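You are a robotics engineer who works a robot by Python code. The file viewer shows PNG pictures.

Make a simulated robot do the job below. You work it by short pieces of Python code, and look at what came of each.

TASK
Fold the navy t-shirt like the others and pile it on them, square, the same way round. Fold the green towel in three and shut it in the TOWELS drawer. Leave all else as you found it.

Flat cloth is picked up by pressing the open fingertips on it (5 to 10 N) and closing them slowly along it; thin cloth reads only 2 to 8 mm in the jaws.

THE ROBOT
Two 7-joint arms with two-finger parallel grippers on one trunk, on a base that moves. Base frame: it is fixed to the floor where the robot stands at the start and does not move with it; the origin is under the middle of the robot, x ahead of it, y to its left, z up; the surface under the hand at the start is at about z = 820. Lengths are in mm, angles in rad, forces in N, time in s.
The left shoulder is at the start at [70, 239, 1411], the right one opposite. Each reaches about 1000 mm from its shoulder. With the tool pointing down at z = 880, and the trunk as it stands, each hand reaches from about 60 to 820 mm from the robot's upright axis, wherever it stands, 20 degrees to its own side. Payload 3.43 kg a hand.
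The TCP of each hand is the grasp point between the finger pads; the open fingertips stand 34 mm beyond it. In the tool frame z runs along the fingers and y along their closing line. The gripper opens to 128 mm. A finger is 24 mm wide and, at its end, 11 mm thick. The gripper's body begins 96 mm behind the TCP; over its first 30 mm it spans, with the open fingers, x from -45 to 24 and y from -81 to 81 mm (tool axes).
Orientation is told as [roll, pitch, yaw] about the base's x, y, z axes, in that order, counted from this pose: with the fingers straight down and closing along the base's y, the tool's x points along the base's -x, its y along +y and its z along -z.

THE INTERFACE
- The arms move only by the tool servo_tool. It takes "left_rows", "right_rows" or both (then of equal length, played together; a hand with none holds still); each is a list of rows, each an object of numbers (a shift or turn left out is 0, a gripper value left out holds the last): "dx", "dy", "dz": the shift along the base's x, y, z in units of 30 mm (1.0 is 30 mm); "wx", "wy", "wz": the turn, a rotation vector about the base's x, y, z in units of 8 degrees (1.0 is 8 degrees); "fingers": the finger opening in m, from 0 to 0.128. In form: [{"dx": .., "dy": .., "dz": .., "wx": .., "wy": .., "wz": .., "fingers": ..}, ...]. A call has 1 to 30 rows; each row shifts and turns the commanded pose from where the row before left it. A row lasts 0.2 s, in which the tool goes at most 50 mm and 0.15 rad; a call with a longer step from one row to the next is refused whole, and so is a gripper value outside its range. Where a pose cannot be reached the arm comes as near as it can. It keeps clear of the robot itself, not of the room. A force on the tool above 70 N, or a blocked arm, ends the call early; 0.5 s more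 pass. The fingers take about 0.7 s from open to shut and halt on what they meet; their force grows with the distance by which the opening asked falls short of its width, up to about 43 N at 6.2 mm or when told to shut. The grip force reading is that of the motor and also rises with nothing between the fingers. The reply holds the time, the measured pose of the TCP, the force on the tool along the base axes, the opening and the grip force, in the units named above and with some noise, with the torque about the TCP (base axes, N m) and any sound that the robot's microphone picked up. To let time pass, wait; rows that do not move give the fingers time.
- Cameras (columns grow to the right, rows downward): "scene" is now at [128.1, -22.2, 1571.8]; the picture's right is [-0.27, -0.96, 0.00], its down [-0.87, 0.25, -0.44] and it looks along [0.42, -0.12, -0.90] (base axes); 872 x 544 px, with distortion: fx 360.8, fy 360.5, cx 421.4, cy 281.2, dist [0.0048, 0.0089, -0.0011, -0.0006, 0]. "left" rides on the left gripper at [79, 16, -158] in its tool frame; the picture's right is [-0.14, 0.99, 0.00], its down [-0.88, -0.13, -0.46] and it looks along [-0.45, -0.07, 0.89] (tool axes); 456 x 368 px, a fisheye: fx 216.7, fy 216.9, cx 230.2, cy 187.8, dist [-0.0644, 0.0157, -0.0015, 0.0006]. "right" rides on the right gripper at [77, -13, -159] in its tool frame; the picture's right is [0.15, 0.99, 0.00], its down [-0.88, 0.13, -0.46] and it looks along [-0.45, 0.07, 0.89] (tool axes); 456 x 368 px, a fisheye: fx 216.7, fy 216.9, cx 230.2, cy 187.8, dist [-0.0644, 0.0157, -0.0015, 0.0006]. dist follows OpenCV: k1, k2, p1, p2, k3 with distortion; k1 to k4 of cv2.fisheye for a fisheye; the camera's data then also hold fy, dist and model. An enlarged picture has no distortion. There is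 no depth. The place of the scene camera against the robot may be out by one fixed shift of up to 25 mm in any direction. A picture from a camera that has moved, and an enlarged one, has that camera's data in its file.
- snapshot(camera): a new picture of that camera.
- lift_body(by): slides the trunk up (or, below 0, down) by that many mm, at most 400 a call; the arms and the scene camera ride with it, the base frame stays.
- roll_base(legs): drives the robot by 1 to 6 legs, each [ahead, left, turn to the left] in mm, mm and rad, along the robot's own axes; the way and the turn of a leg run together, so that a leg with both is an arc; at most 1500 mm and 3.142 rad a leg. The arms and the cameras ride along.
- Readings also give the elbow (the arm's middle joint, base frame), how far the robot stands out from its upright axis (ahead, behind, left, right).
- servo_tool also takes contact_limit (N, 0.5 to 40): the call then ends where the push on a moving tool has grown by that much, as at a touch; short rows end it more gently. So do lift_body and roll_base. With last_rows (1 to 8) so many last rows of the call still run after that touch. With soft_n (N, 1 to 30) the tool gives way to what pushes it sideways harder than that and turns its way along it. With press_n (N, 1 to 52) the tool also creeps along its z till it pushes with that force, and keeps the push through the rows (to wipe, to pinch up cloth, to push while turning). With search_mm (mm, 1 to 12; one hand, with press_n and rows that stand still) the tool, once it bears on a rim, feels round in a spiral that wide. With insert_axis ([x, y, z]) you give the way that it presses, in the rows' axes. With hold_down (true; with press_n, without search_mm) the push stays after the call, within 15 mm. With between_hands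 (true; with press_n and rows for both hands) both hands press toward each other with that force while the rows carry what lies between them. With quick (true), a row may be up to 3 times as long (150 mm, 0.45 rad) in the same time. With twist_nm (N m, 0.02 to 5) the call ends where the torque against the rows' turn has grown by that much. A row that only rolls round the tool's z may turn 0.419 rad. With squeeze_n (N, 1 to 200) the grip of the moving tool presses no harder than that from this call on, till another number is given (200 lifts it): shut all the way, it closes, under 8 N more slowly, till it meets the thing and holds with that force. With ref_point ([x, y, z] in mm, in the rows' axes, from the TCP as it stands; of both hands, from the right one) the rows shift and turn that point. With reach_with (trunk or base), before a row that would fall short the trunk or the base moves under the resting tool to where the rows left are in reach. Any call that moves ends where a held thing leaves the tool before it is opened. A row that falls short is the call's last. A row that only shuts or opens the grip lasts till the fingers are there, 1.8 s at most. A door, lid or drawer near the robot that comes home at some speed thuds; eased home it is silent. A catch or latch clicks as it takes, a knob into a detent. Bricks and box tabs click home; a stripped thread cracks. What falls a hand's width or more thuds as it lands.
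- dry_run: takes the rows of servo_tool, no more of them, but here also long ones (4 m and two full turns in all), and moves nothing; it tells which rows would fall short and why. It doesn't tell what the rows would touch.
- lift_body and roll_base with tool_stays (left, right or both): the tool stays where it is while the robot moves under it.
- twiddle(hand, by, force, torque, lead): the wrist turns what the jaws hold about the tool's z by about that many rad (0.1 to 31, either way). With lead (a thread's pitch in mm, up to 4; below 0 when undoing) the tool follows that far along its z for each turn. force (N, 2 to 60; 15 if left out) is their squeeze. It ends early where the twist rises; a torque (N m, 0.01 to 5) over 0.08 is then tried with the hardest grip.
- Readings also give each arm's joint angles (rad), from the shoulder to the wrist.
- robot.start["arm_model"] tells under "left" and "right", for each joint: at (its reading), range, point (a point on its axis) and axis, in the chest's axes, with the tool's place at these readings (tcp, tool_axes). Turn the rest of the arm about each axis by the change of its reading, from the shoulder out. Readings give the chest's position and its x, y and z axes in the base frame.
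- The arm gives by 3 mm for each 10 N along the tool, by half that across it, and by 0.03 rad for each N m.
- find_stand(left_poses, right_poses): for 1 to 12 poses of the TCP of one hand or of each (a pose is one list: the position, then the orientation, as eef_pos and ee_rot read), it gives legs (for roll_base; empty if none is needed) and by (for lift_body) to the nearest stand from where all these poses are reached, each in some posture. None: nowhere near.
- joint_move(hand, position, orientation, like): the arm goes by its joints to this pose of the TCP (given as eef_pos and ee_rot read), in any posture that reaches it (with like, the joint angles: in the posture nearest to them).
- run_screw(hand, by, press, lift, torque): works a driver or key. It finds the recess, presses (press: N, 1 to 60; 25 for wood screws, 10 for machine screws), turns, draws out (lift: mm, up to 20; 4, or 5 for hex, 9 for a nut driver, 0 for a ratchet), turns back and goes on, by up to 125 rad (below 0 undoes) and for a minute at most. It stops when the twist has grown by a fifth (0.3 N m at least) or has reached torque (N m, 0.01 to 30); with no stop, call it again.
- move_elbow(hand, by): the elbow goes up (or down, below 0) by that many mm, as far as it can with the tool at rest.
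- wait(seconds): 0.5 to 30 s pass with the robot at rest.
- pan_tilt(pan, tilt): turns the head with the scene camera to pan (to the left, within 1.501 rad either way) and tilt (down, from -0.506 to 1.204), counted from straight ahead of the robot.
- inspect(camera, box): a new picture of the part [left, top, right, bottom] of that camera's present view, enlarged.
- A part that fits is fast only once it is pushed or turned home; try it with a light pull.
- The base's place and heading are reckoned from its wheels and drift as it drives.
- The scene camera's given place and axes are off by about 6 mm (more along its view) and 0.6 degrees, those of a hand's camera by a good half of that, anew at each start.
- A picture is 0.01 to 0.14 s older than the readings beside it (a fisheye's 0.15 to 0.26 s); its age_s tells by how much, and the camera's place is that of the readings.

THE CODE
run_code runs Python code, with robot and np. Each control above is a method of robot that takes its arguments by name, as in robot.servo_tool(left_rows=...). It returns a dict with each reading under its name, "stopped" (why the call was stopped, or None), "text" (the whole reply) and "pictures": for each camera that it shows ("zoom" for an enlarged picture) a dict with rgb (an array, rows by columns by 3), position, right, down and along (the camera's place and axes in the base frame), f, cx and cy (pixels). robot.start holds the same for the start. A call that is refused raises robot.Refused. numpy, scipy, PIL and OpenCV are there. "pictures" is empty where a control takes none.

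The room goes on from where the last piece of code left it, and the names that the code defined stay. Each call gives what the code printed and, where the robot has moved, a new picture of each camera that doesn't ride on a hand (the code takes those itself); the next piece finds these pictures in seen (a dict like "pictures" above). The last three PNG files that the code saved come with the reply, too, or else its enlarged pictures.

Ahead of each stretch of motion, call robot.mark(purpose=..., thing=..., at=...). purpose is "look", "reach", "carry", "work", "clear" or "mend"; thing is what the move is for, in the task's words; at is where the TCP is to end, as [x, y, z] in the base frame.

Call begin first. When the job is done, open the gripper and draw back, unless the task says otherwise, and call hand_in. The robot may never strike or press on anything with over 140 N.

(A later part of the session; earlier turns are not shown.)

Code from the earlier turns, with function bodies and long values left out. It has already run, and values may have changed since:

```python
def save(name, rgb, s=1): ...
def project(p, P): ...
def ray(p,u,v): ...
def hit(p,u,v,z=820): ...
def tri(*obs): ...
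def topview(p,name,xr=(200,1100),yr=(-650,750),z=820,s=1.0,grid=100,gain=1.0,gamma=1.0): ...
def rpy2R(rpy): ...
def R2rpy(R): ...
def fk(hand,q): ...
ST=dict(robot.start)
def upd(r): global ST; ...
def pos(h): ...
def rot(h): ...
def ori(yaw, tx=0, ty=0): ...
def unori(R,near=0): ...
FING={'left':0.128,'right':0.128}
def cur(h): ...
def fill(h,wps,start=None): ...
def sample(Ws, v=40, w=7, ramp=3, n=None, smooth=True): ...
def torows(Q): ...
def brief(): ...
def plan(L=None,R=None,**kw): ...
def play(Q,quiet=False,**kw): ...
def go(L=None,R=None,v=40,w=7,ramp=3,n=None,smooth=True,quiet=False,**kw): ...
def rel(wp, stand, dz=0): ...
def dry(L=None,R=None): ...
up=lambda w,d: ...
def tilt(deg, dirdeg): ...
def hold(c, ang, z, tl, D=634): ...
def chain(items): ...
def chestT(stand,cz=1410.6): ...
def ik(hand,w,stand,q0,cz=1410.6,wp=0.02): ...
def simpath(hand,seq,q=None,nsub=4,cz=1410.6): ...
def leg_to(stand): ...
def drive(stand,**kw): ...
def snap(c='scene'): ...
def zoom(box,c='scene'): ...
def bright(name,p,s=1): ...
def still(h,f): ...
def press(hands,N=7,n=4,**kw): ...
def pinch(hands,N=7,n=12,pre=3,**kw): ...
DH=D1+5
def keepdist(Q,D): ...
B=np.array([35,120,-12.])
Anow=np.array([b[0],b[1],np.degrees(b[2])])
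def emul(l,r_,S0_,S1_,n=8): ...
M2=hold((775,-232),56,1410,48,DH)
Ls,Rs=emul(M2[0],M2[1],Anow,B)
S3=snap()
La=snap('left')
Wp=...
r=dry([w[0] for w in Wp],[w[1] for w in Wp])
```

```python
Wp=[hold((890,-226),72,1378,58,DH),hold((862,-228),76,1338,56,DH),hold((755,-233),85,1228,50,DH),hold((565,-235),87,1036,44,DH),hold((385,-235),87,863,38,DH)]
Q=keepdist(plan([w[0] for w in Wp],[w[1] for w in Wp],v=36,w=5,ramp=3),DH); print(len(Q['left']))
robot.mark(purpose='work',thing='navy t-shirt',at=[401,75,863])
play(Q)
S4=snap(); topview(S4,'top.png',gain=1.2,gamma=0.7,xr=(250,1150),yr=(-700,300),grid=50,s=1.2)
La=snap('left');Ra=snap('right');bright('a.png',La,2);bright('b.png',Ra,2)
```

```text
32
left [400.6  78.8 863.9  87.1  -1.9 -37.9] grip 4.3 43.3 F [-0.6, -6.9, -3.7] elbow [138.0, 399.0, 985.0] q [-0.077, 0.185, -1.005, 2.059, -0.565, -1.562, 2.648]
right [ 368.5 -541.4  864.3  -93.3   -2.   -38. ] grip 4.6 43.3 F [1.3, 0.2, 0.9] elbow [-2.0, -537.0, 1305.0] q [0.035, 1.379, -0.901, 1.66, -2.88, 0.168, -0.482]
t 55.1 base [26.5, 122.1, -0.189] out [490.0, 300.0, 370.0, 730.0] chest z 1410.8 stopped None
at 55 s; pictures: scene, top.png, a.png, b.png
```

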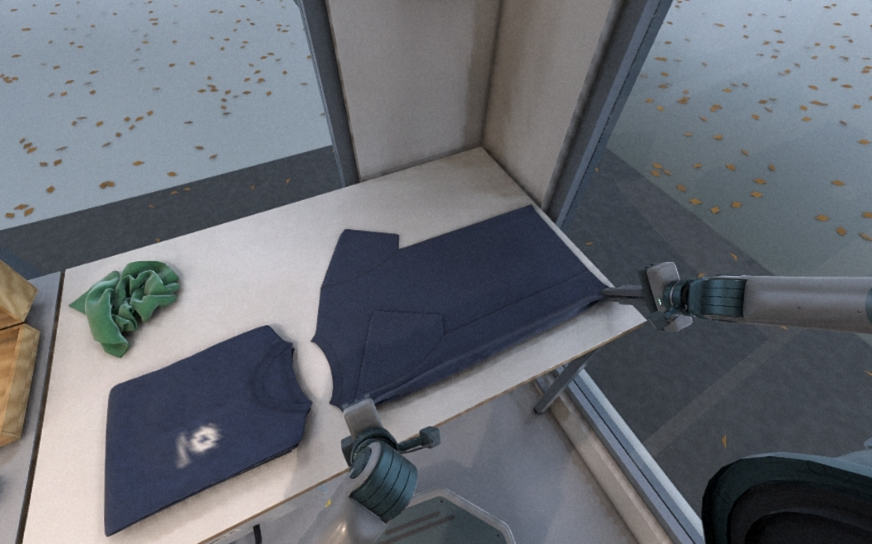

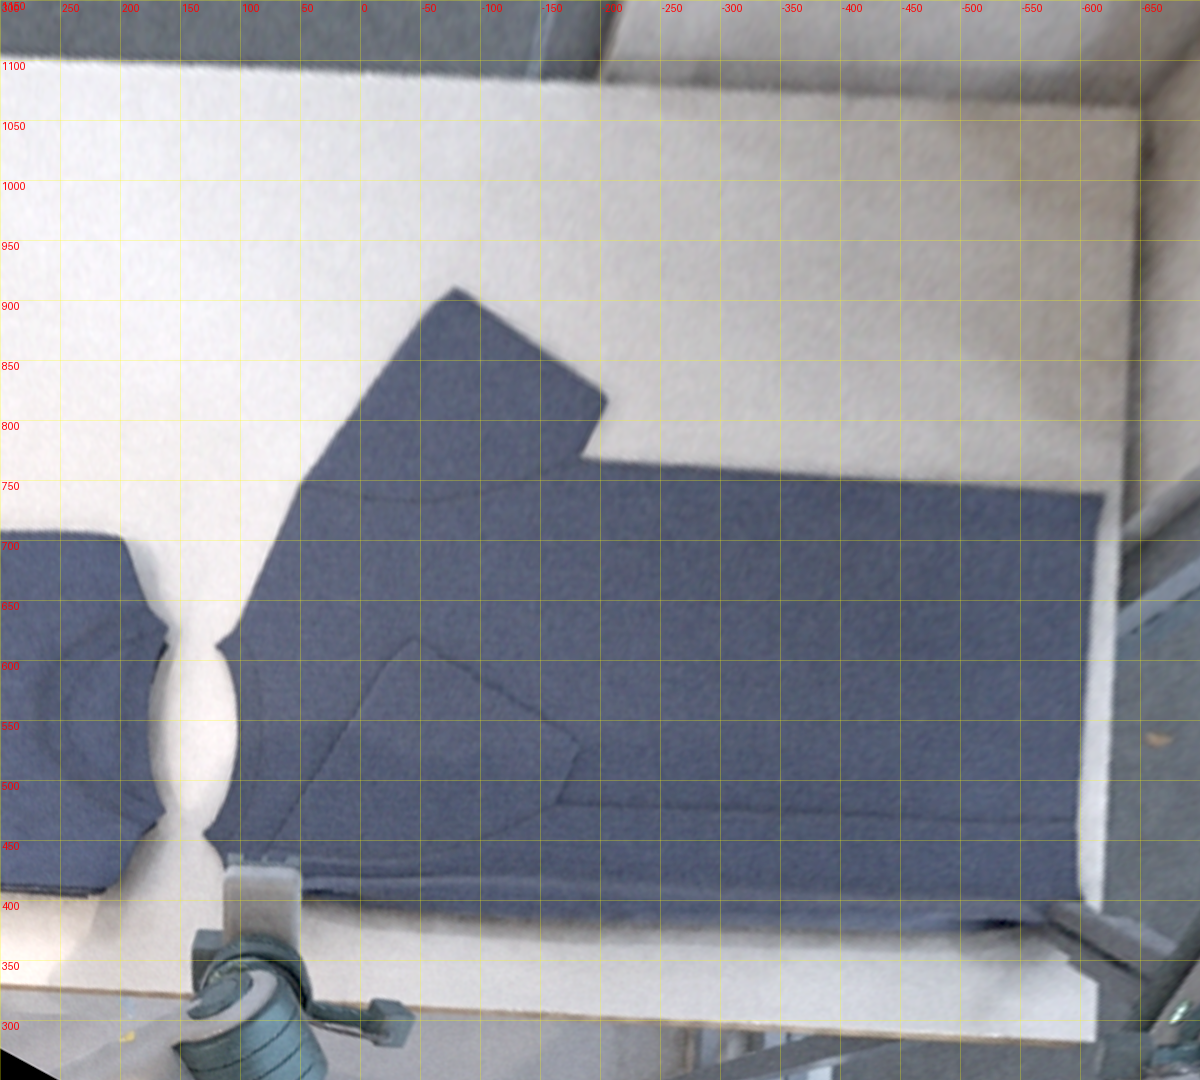

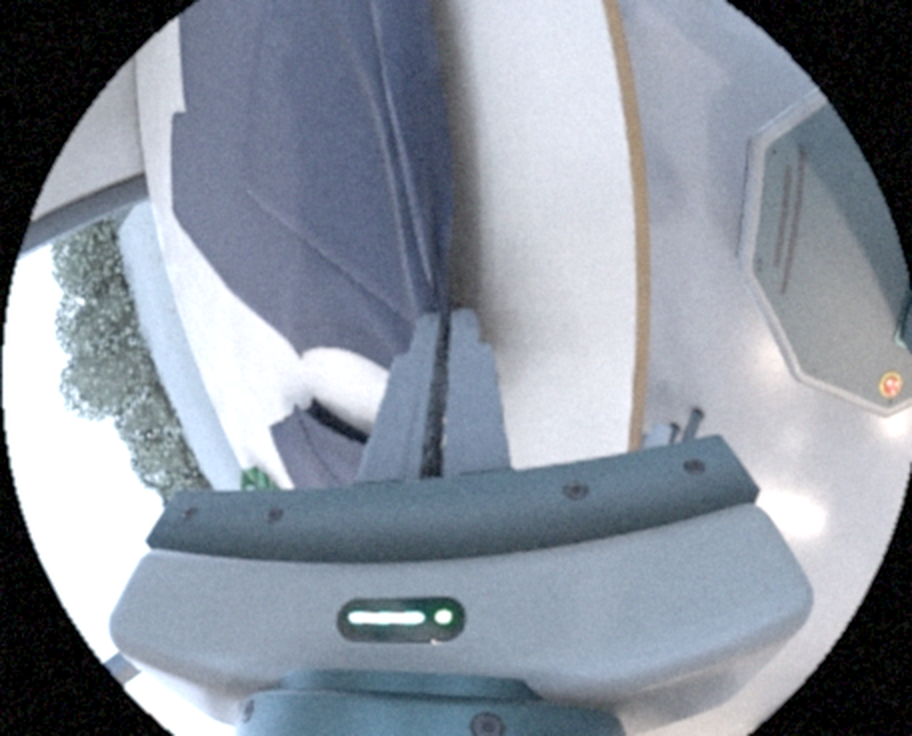

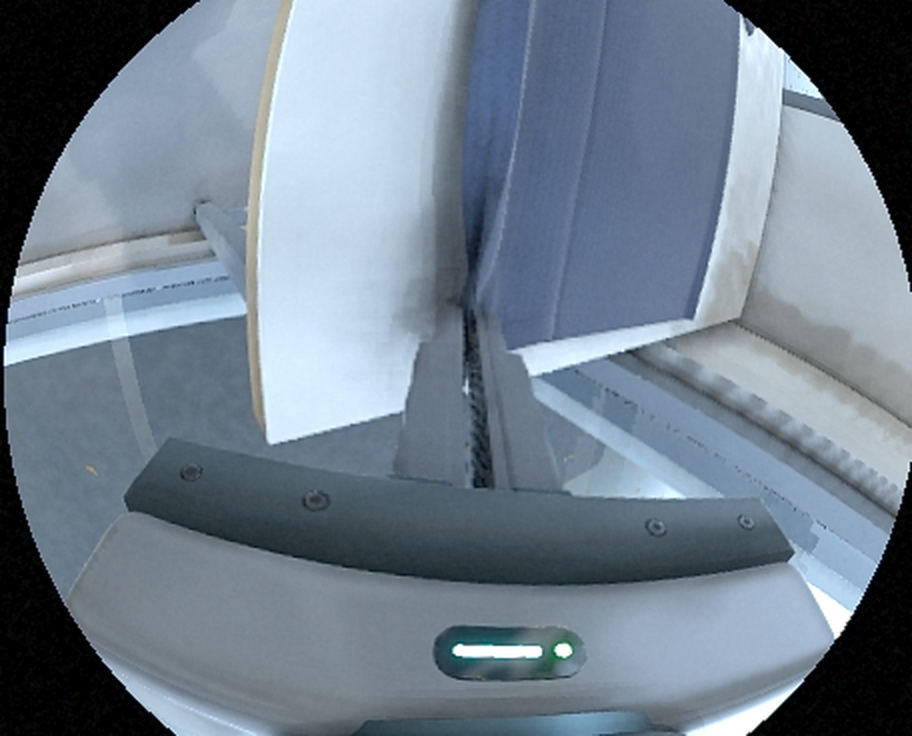

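```python
C=np.array([170,70,-20.])
pl=rel([860,-50,960,87,0,0,44],C); pr=rel([690,-470,960,-93,0,0,44],C); print(np.array([pl,pr]))
l=cur('left');r_=cur('right')
sh=lambda w,d,f=None:[w[0]+d[0],w[1]+d[1],w[2]+d[2],w[3],w[4],w[5],w[6] if f is None else f]
l1=sh(l,[1,20,-2],0); r1=sh(r_,[1,22,-2],0)
l2=sh(l1,[-2,0,3],24); r2=sh(r1,[-2,0,3],24)
l3=sh(l2,[-30,0,34],26); r3_=sh(r2,[-30,0,34],26)
l4=[420,100,970,88,-1,-22,44]; r4=[400,-480,970,-92,-1,-22,44]
r=dry([l1,l2,l3,l4,pl],[r1,r2,r3_,r4,pr])
```

```text
[[ 726.8  113.6  960.    96.2    0.     0.    44. ]
 [ 625.9 -328.1  960.   -83.8    0.     0.    44. ]]
left hand would fall short: row 5 (row 5: the arm would meet the robot's body; short by 269.0 mm and 0.349 rad; another posture of the arm reaches the last pose; with reach_with the robot looks for a place from which the rows are in reach)
at 55 s; pictures: scene
```

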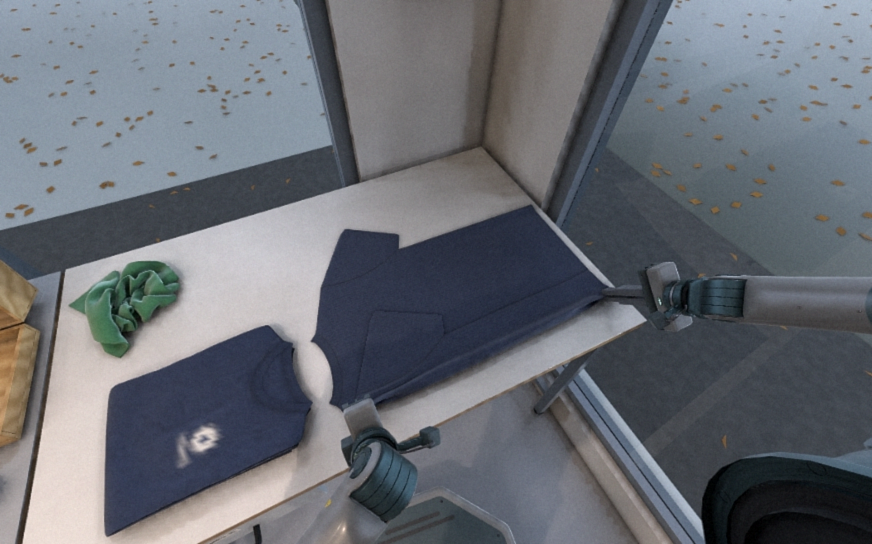

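```python
pl2=list(pl); pl2[3]-=180
for l4,p_ in [([420,100,970,88,-1,-22,44],pl2),([450,130,950,60,-1,-15,44],pl2),([480,150,940,50,-1,-20,44],pl2),([480,150,940,88,-1,-20,44],pl),([420,180,950,70,-1,-10,44],pl2)]:
    dry([l1,l2,l3,l4,p_],[r1,r2,r3_,r4,pr])
```

```text
every row is in reach
every row is in reach
every row is in reach
every row is in reach
every row is in reach
at 55 s; pictures: scene
```

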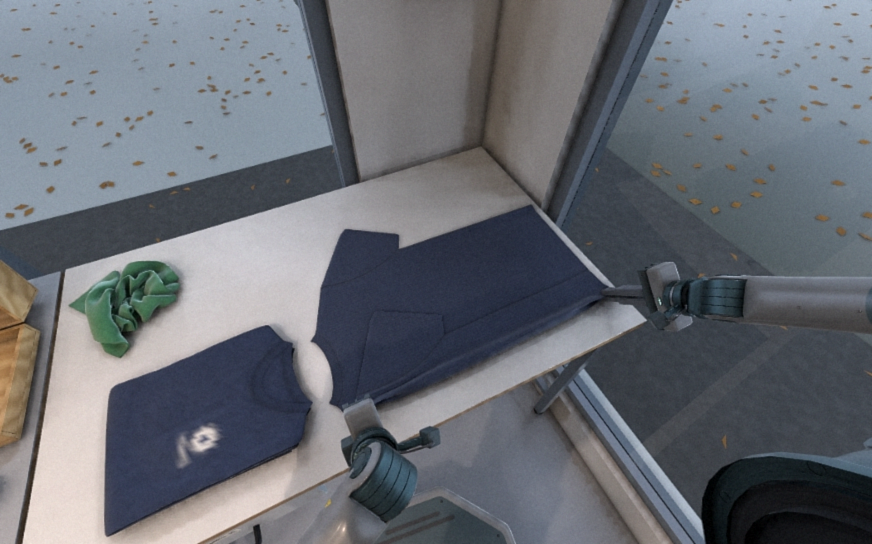

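```python
go([l1],[r1],v=8,ramp=1,quiet=True)
robot.mark(purpose='clear',thing='navy t-shirt',at=l3[:3])
Q={'left':np.array([cur('left'),l2,l2,l2]),'right':np.array([cur('right'),r2,r2,r2])}
Q2=sample({'left':np.array([l2,l3,sh(l3,[0,0,25])]),'right':np.array([r2,r3_,sh(r3_,[0,0,25])])},v=16,ramp=2)
Q={h:np.vstack([Q[h],Q2[h][1:]]) for h in Q}
play(Q)
S4=snap(); topview(S4,'top.png',gain=1.2,gamma=0.7,xr=(250,1150),yr=(-700,300),grid=50,s=1.2)
La=snap('left');Ra=snap('right');bright('a.png',La,2);bright('b.png',Ra,2)
```

```text
left [369.8  99.1 923.3  87.   -2.  -38.2] grip 25.3 0.0 F [-0.6, -6.3, -3.7] elbow [98.0, 399.0, 988.0] q [-0.169, 0.166, -0.984, 2.265, -0.646, -1.672, 2.505]
right [ 337.7 -519.7  923.6  -93.3   -1.9  -37.8] grip 25.6 0.0 F [1.4, -0.5, 0.0] elbow [-48.0, -537.0, 1348.0] q [-0.826, 1.433, 0.0, 1.883, -2.754, 0.258, -0.611]
t 59.7 base [26.5, 122.1, -0.189] out [470.0, 300.0, 370.0, 740.0] chest z 1411.5 stopped None
at 60 s; pictures: scene, top.png, a.png, b.png
```

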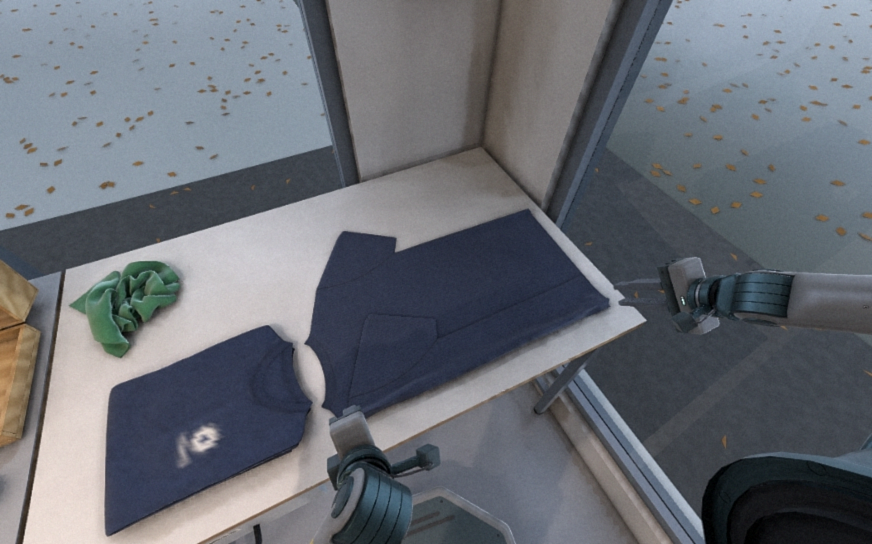

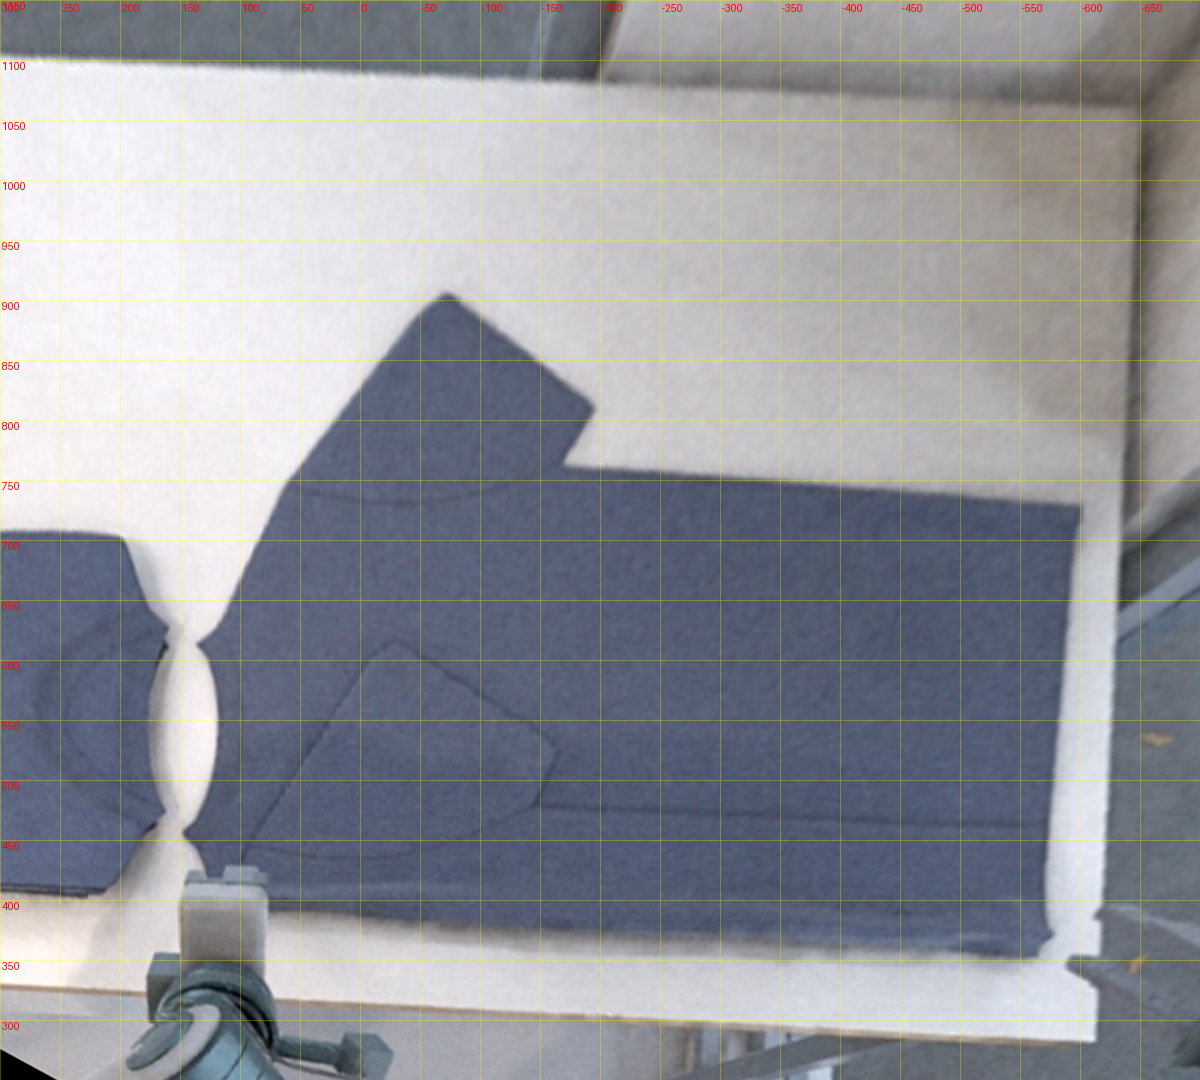

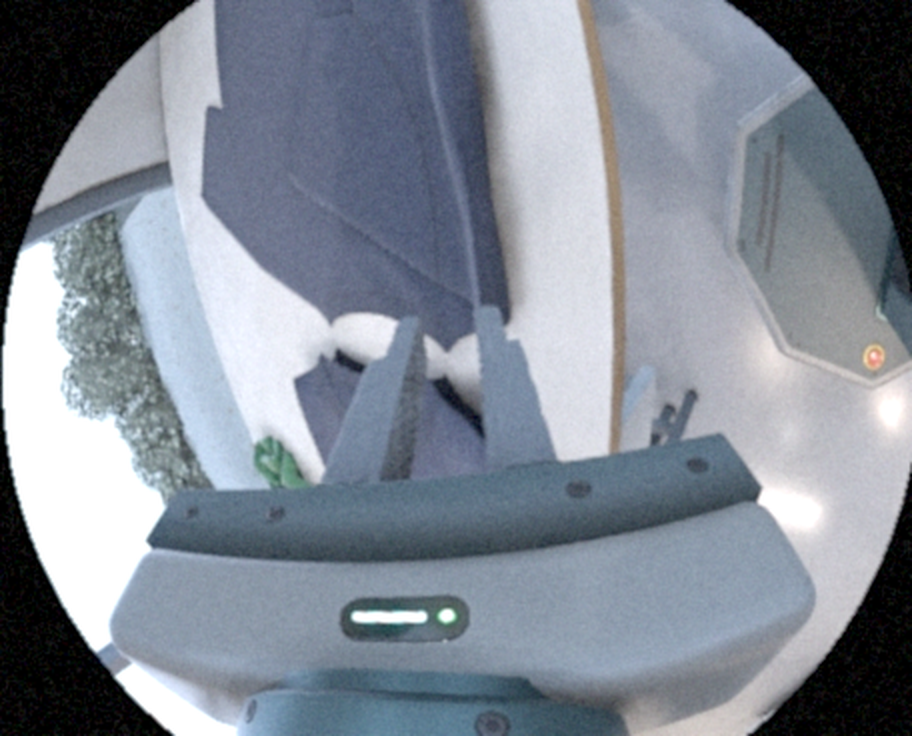

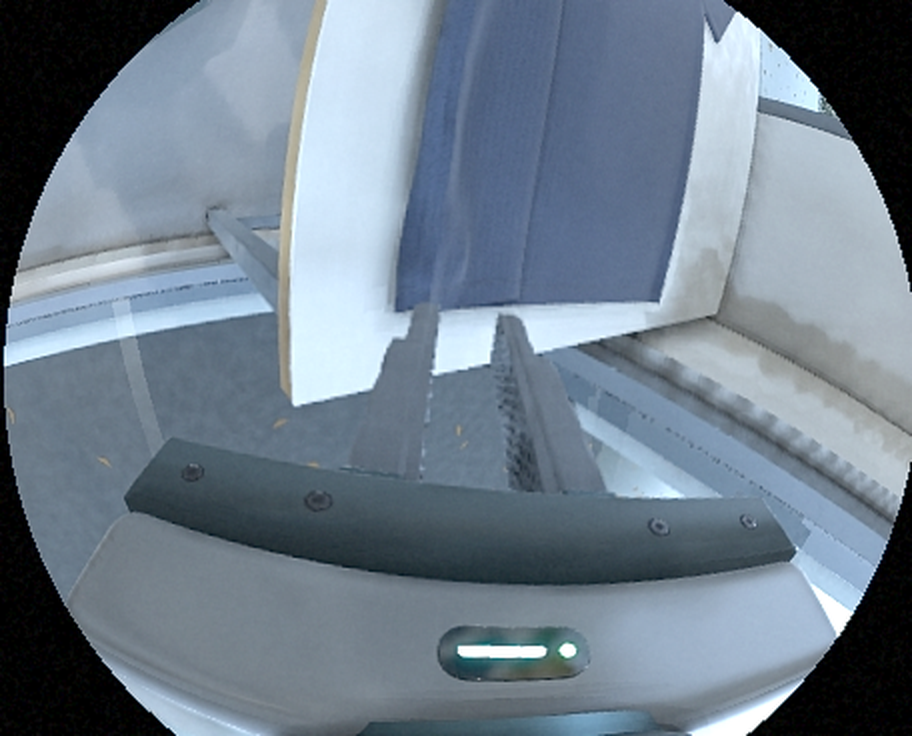

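```python
C=np.array([165,70,-20.])
def arcfold(p0,p1,H,yaw,tl0,tl1,dirdeg,K=6,f=0):
    # fingertip goes on a half ellipse from p0 to p1; returns TCP waypoints
    out=[]; p0=np.array(p0,float);p1=np.array(p1,float)
    for k in range(1,K+1):
        ph=np.pi*k/K; s=(1-np.cos(ph))/2
        tip=p0+(p1-p0)*s+np.array([0,0,H*np.sin(ph)])
        tl=tl0+(tl1-tl0)*max(0,(k/K-0.25)/0.75); t=tilt(tl,dirdeg)
        tcp=tip-34*ori(yaw,*t)[:,2]; out.append([*tcp,yaw,t[0],t[1],f])
    return out
fl=arcfold([855,-67,822],[481,-42,838],140,-93.7,0,30,-3.7); fr=arcfold([691,-544,822],[589,-537,836],42,-93.7,0,30,-3.7)
pl=rel([850,-50,950,-93.7,0,0,40],C); pr=rel([690,-480,950,-93.7,0,0,40],C)
l4=[470,140,960,55,-1,-15,40]; r4=[420,-470,960,-92,-1,-20,40]
Ls=[l4,pl]+[rel(w,C) for w in [[875,-68,856,-93.7,0,0,40]]+fl]; Rs=[r4,pr]+[rel(w,C) for w in [[711,-545,856,-93.7,0,0,40]]+fr]
dry(Ls,Rs); print(np.array(fl),np.array(fr))
```

```text
every row is in reach
[[ 829.9  -65.3  927.1  -93.7   -0.     0.     0. ]
 [ 759.5  -60.6  981.2  -93.7   -0.2   -3.3    0. ]
 [ 662.1  -54.1 1003.5  -93.7   -0.6  -10.     0. ]
 [ 564.8  -47.6  987.8  -93.7   -1.1  -16.6    0. ]
 [ 492.6  -42.8  938.1  -93.7   -1.5  -23.3    0. ]
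 [ 464.   -40.9  867.4  -93.7   -1.9  -29.9    0. ]] [[ 684.2 -543.5  877.9  -93.7   -0.     0.     0. ]
 [ 663.5 -542.1  895.8  -93.7   -0.2   -3.3    0. ]
 [ 634.1 -540.1  904.5  -93.7   -0.6  -10.     0. ]
 [ 604.8 -538.1  901.4  -93.7   -1.1  -16.6    0. ]
 [ 582.4 -536.6  887.3  -93.7   -1.5  -23.3    0. ]
 [ 572.  -535.9  865.4  -93.7   -1.9  -29.9    0. ]]
at 60 s; pictures: scene
```

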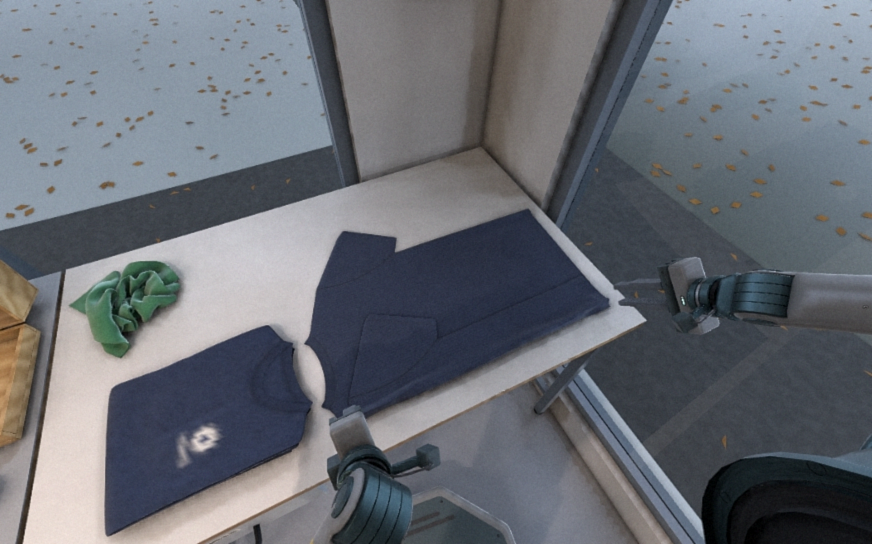

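```python
robot.mark(purpose='reach',thing='navy t-shirt',at=[875,-68,856])
Q=plan([l4,pl],[r4,pr],v=40,w=8,ramp=2); print(len(Q['left']))
r=robot.dry_run(left_rows=torows(Q['left'])[:30],right_rows=torows(Q['right'])[:30]); print(r['text'])
if 'every row' in r['text']:
    play(Q)
    if not ST['stopped'] and ST['right_elbow'][1]>-560:
        drive(C)
        S5=snap();La=snap('left');Ra=snap('right')
        topview(S5,'top.png',gain=1.2,gamma=0.7,xr=(250,1150),yr=(-700,300),grid=50,s=1.2)
        topview(La,'a.png',gain=1.2,gamma=0.7,xr=(350,1000),yr=(-400,300),grid=50,s=1.5,z=823)
        topview(Ra,'b.png',gain=1.2,gamma=0.7,xr=(300,950),yr=(-750,-150),grid=50,s=1.5,z=823)
```

```text
26
left hand would fall short: row 6, 7, 8, 9, 10, 11, 12, 13, 14, 15, 16, 17, 19, 21, 23 (row 6: the arm would meet the robot's body; short by 11.0 mm and 0.07 rad; another posture of the arm reaches the last pose; with reach_with the robot looks for a place from which the rows are in reach)
at 60 s; pictures: scene
```

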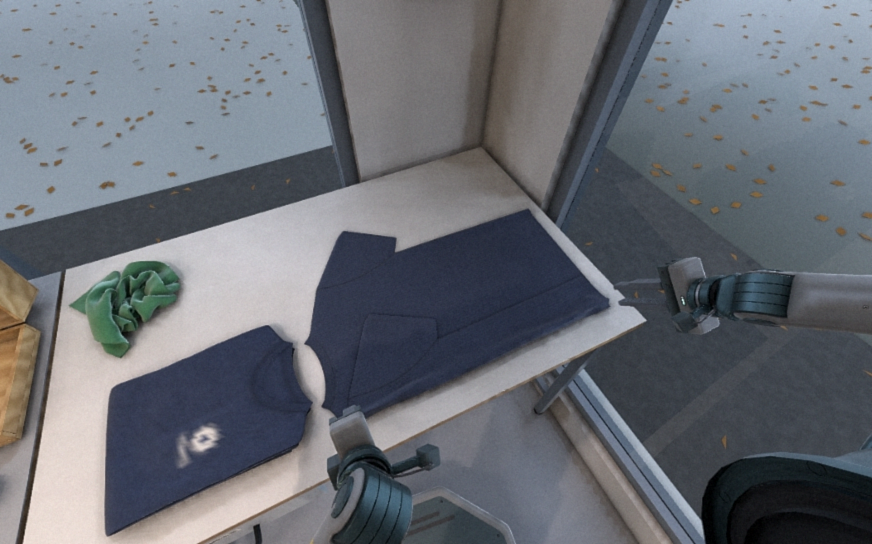

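```python
def dq(Q,show=True):
    n=len(next(iter(Q.values()))); idx=np.unique(np.linspace(0,n-1,min(n,31)).round().astype(int))
    r=robot.dry_run(**{h+'_rows':torows(q[idx]) for h,q in Q.items()})
    if show: print(n-1,r['text'])
    return 'every row' in r['text']
for l4 in ([470,110,925,50,-1,-15,40],[430,110,925,50,-1,0,40],[520,130,925,50,-1,-30,40],[470,200,930,50,-1,-15,40],[520,100,930,30,-1,-10,40],[470,40,930,50,-1,-10,40]):
    print(l4); dq(plan([l4,pl],[r4,pr],v=40,w=8,ramp=2))
```

```text
[470, 110, 925, 50, -1, -15, 40]
25 every row is in reach
[430, 110, 925, 50, -1, 0, 40]
26 left hand would fall short: row 6, 7, 8, 13, 14, 15, 16, 17, 18, 19, 20, 21, 22, 23, 24, 25, 26 (row 6: the arm would meet the robot's body; short by 8.0 mm and 0.105 rad; another posture of the arm reaches the last pose; with reach_with the robot looks for a place from which the rows are in reach)
[520, 130, 925, 50, -1, -30, 40]
24 every row is in reach
[470, 200, 930, 50, -1, -15, 40]
25 every row is in reach
[520, 100, 930, 30, -1, -10, 40]
25 every row is in reach
[470, 40, 930, 50, -1, -10, 40]
25 left hand would fall short: row 7, 8, 9, 10, 11, 13 (row 7: the arm would meet the robot's body; short by 18.0 mm and 0.14 rad; another posture of the arm reaches the last pose; with reach_with the robot looks for a place from which the rows are in reach)
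at 60 s; pictures: scene
```

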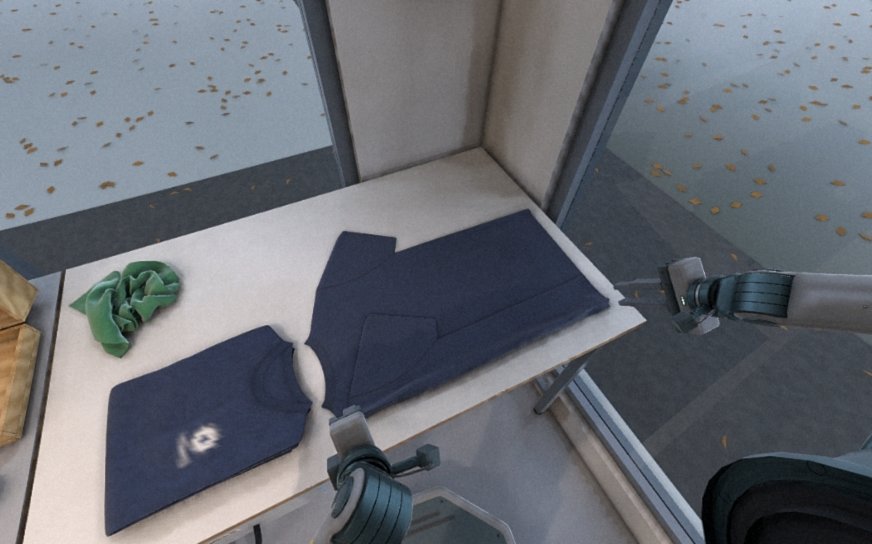

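```python
l4=[520,130,928,50,-1,-28,40]
Q=plan([l4,pl],[r4,pr],v=40,w=8,ramp=2)
if dq(Q):
    play(Q)
    if not ST['stopped'] and ST['right_elbow'][1]>-560:
        drive(C)
        S5=snap();La=snap('left');Ra=snap('right')
        topview(S5,'top.png',gain=1.2,gamma=0.7,xr=(250,1150),yr=(-700,300),grid=50,s=1.2)
        topview(La,'a.png',gain=1.2,gamma=0.7,xr=(350,1000),yr=(-400,300),grid=50,s=1.5,z=823)
        topview(Ra,'b.png',gain=1.2,gamma=0.7,xr=(300,950),yr=(-750,-150),grid=50,s=1.5,z=823)
```

```text
24 every row is in reach
left [722.6 112.7 949.8 -84.6   0.1   0. ] grip 40.3 0.0 F [2.4, 4.3, 2.4] elbow [516.0, 386.0, 1202.0] q [1.012, 0.328, -1.173, 1.265, 1.009, -1.583, -0.461]
right [ 632.7 -336.5  950.2  -84.5   -0.1   -0.2] grip 39.7 0.1 F [1.0, -0.2, 0.3] elbow [294.0, -391.0, 1176.0] q [0.822, 0.581, -0.775, 1.306, -2.244, 1.667, -1.422]
t 65.1 base [26.5, 122.1, -0.189] out [750.0, 300.0, 440.0, 540.0] chest z 1410.6 stopped None
leg [147.52351238255673, -13.427009331245337, -0.1600658503988659]
left [852.3 -49.7 949.8 -93.7   0.1  -0. ] grip 40.3 0.1 F [2.7, 3.6, 2.1] elbow [692.0, 253.0, 1202.0] q [1.012, 0.33, -1.171, 1.269, 1.009, -1.581, -0.459]
right [ 692.2 -479.5  949.9  -93.3   -0.1   -0.2] grip 39.7 0.1 F [1.5, -0.3, 0.1] elbow [349.0, -479.0, 1176.0] q [0.822, 0.583, -0.775, 1.304, -2.244, 1.665, -1.429]
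t 67.7 base [167.2, 70.6, -0.349] out [750.0, 300.0, 440.0, 540.0] chest z 1410.6 stopped None
at 68 s; pictures: scene, top.png, a.png, b.png
```

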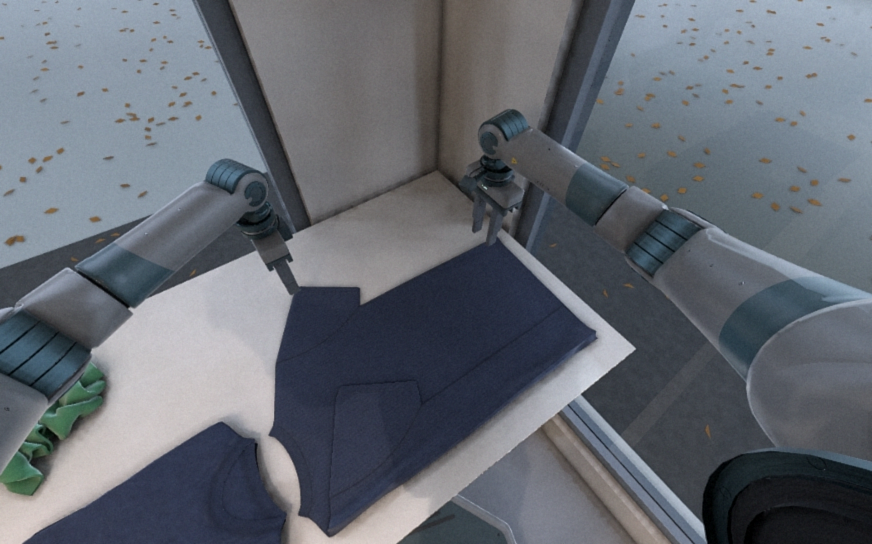

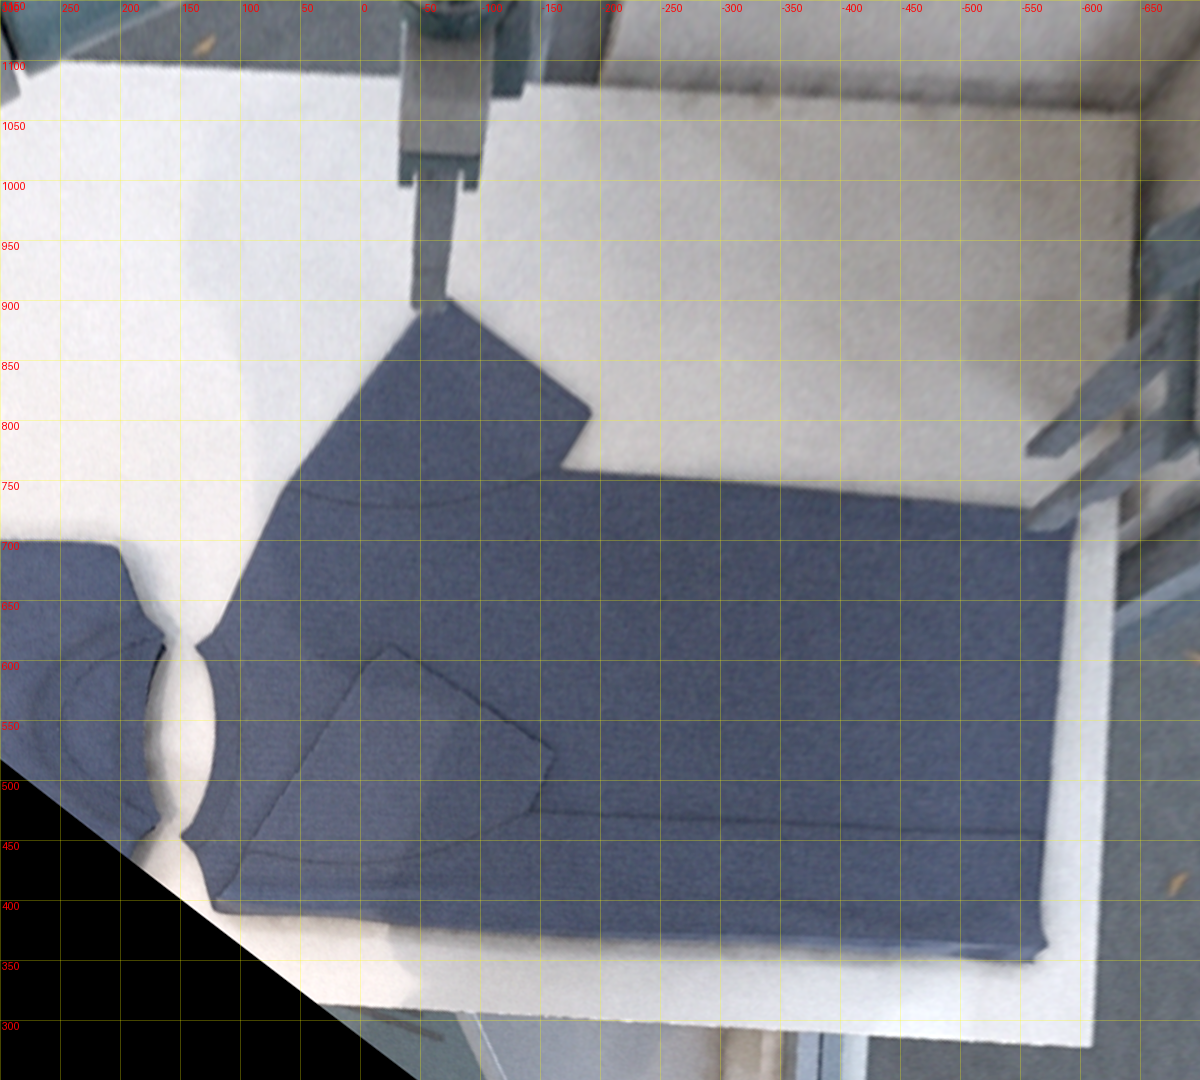

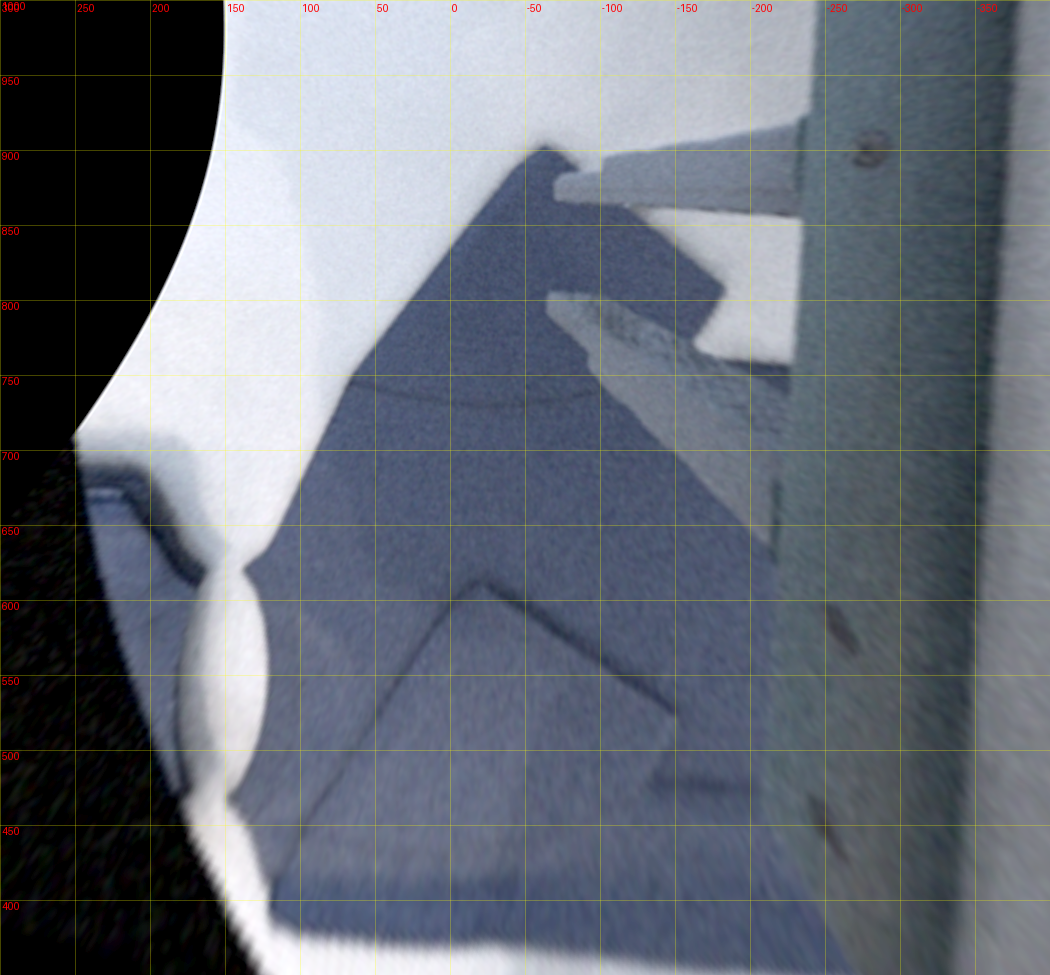

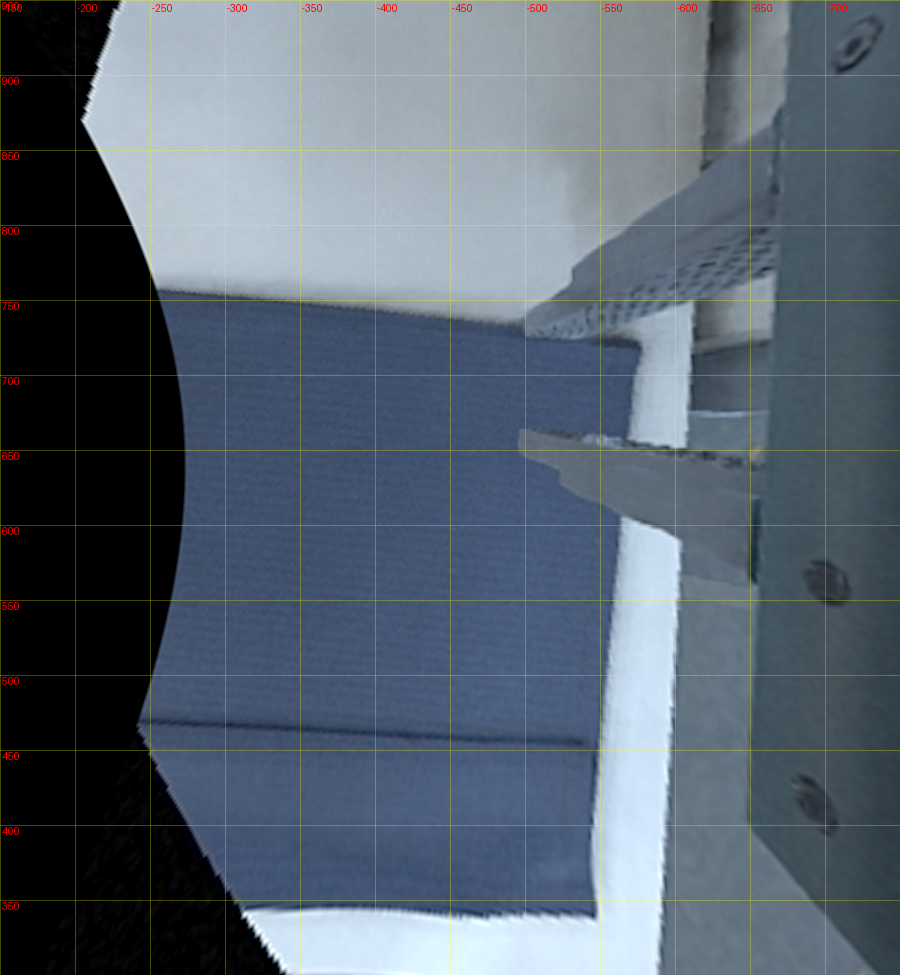

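```python
def pinch(hands,N=7,n=8,pre=2,shift=None,**kw):
    rows={}
    for h in hands:
        s=np.array((shift or {}).get(h,[0,0]),float)/30/n
        rows[h+'_rows']=[still(h,FING[h])]*pre+[dict(dx=float(s[0]),dy=float(s[1]),dz=0,fingers=float(FING[h]*(1-(k+1)/n))) for k in range(n)]+[still(h,0)]
    r=upd(robot.servo_tool(**rows,press_n=N,**kw))
    for h in hands: FING[h]=0.
    print([l for l in r['text'].split('\n') if l.split(':')[0] not in r]); brief(); return r
go([[866,-60,885,-93.7,0,0,40],[867,-61,862,-93.7,0,0,40]],[[699,-515,885,-93.7,0,0,40],[700,-520,862,-93.7,0,0,40]],v=20,ramp=2)
pinch(['left','right'],N=7,n=8,pre=3,shift={'left':[-17,1],'right':[-17,1]})
bright('a.png',zoom([150,110,310,270],'left'),1.5); bright('b.png',zoom([150,110,310,270],'right'),1.5)
S5=snap();topview(S5,'top.png',gain=1.2,gamma=0.7,xr=(250,1150),yr=(-700,300),grid=50,s=1.2)
```

```text
left [867.1 -60.8 862.1 -93.7   0.    0. ] grip 40.3 0.0 F [2.6, 3.8, 2.4] elbow [672.0, 211.0, 1176.0] q [0.956, 0.22, -1.192, 0.97, 0.953, -1.4, -0.599]
right [ 699.8 -520.4  861.9  -93.8    0.1   -0. ] grip 39.7 0.1 F [1.5, -0.1, 0.9] elbow [368.0, -457.0, 1166.0] q [0.826, 0.513, -0.82, 0.956, -2.262, 1.435, -1.613]
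t 69.6 base [167.1, 70.6, -0.349] out [770.0, 300.0, 390.0, 510.0] chest z 1410.6 stopped None
[]
left [850.1 -60.6 856.8 -93.7   0.1  -0.2] grip 2.1 7.3 F [4.0, 3.7, 7.1] elbow [668.0, 220.0, 1167.0] q [0.93, 0.236, -1.199, 1.035, 0.934, -1.408, -0.553]
right [ 684.8 -518.9  856.2  -93.7    0.1   -0.5] grip 3.5 10.8 F [3.3, -0.4, 7.0] elbow [352.0, -464.0, 1160.0] q [0.789, 0.545, -0.82, 1.018, -2.255, 1.428, -1.59]
t 72.3 base [167.2, 70.6, -0.349] out [760.0, 300.0, 400.0, 520.0] chest z 1410.6 stopped None
at 72 s; pictures: scene, a.png, b.png, top.png
```

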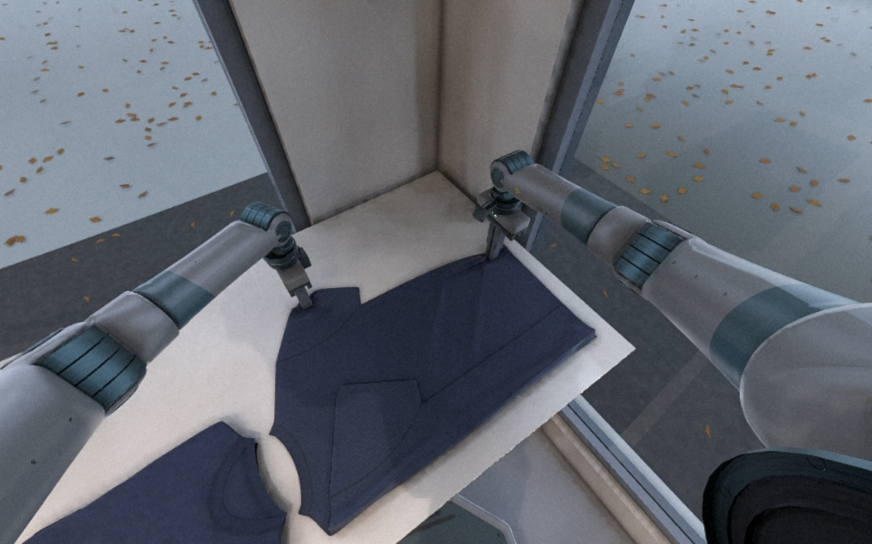

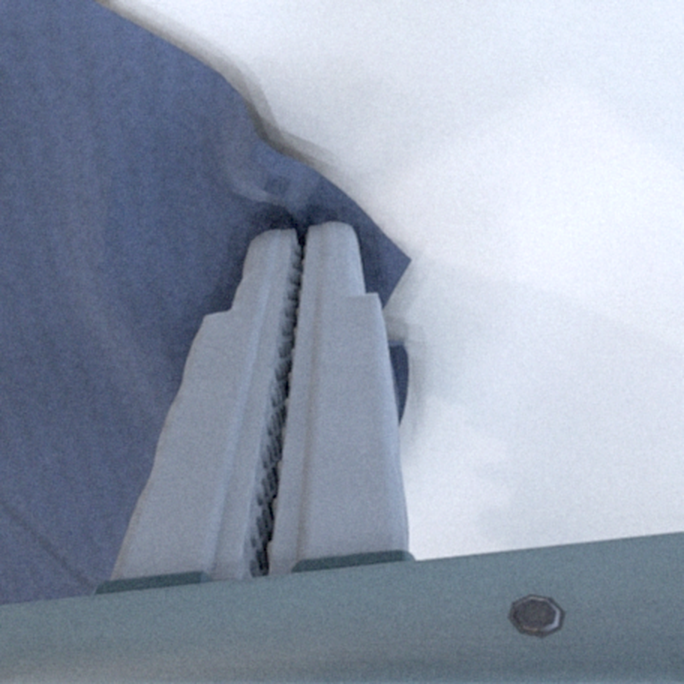

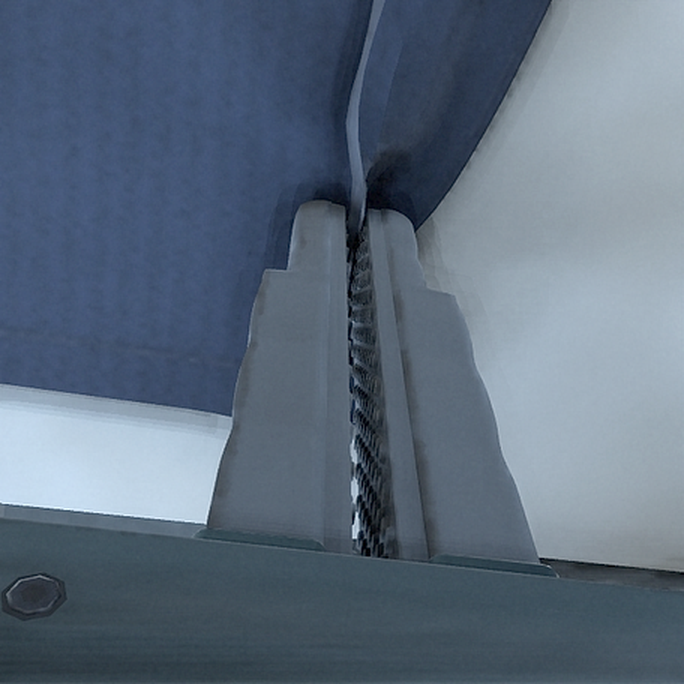

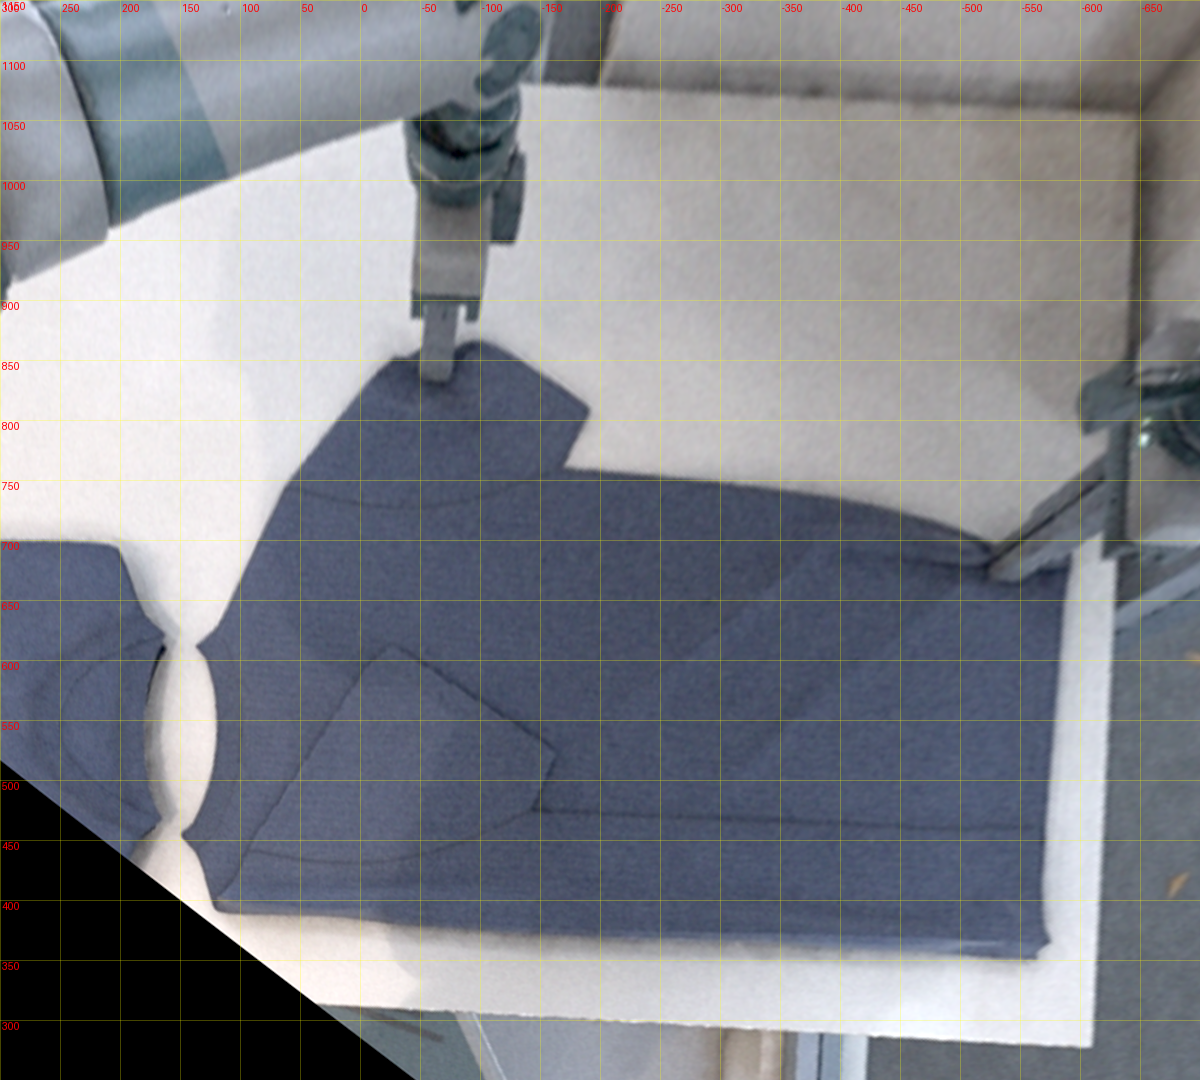

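```python
fl=arcfold([850,-61,822],[481,-38,838],140,-93.7,0,30,-3.7); fr=arcfold([684,-519,822],[594,-513,836],42,-93.7,0,30,-3.7)
robot.mark(purpose='work',thing='navy t-shirt',at=fl[-1][:3])
go(fl[:2],fr[:2],v=22,w=4,ramp=2)
La=snap('left');Ra=snap('right');bright('a.png',La,2);bright('b.png',Ra,2)
```

```text
left [755.7 -54.9 978.9 -93.6  -0.3  -3.2] grip 2.1 7.0 F [2.3, 3.3, 1.9] elbow [678.0, 279.0, 1177.0] q [0.932, 0.377, -1.164, 1.676, 0.932, -1.73, -0.171]
right [ 657.7 -517.8  892.6  -93.7   -0.3   -2.6] grip 3.5 10.2 F [1.7, -0.1, 0.4] elbow [307.0, -494.0, 1164.0] q [0.731, 0.661, -0.796, 1.272, -2.227, 1.484, -1.489]
t 75.0 base [167.2, 70.6, -0.349] out [730.0, 300.0, 450.0, 570.0] chest z 1410.6 stopped None
at 75 s; pictures: scene, a.png, b.png
```

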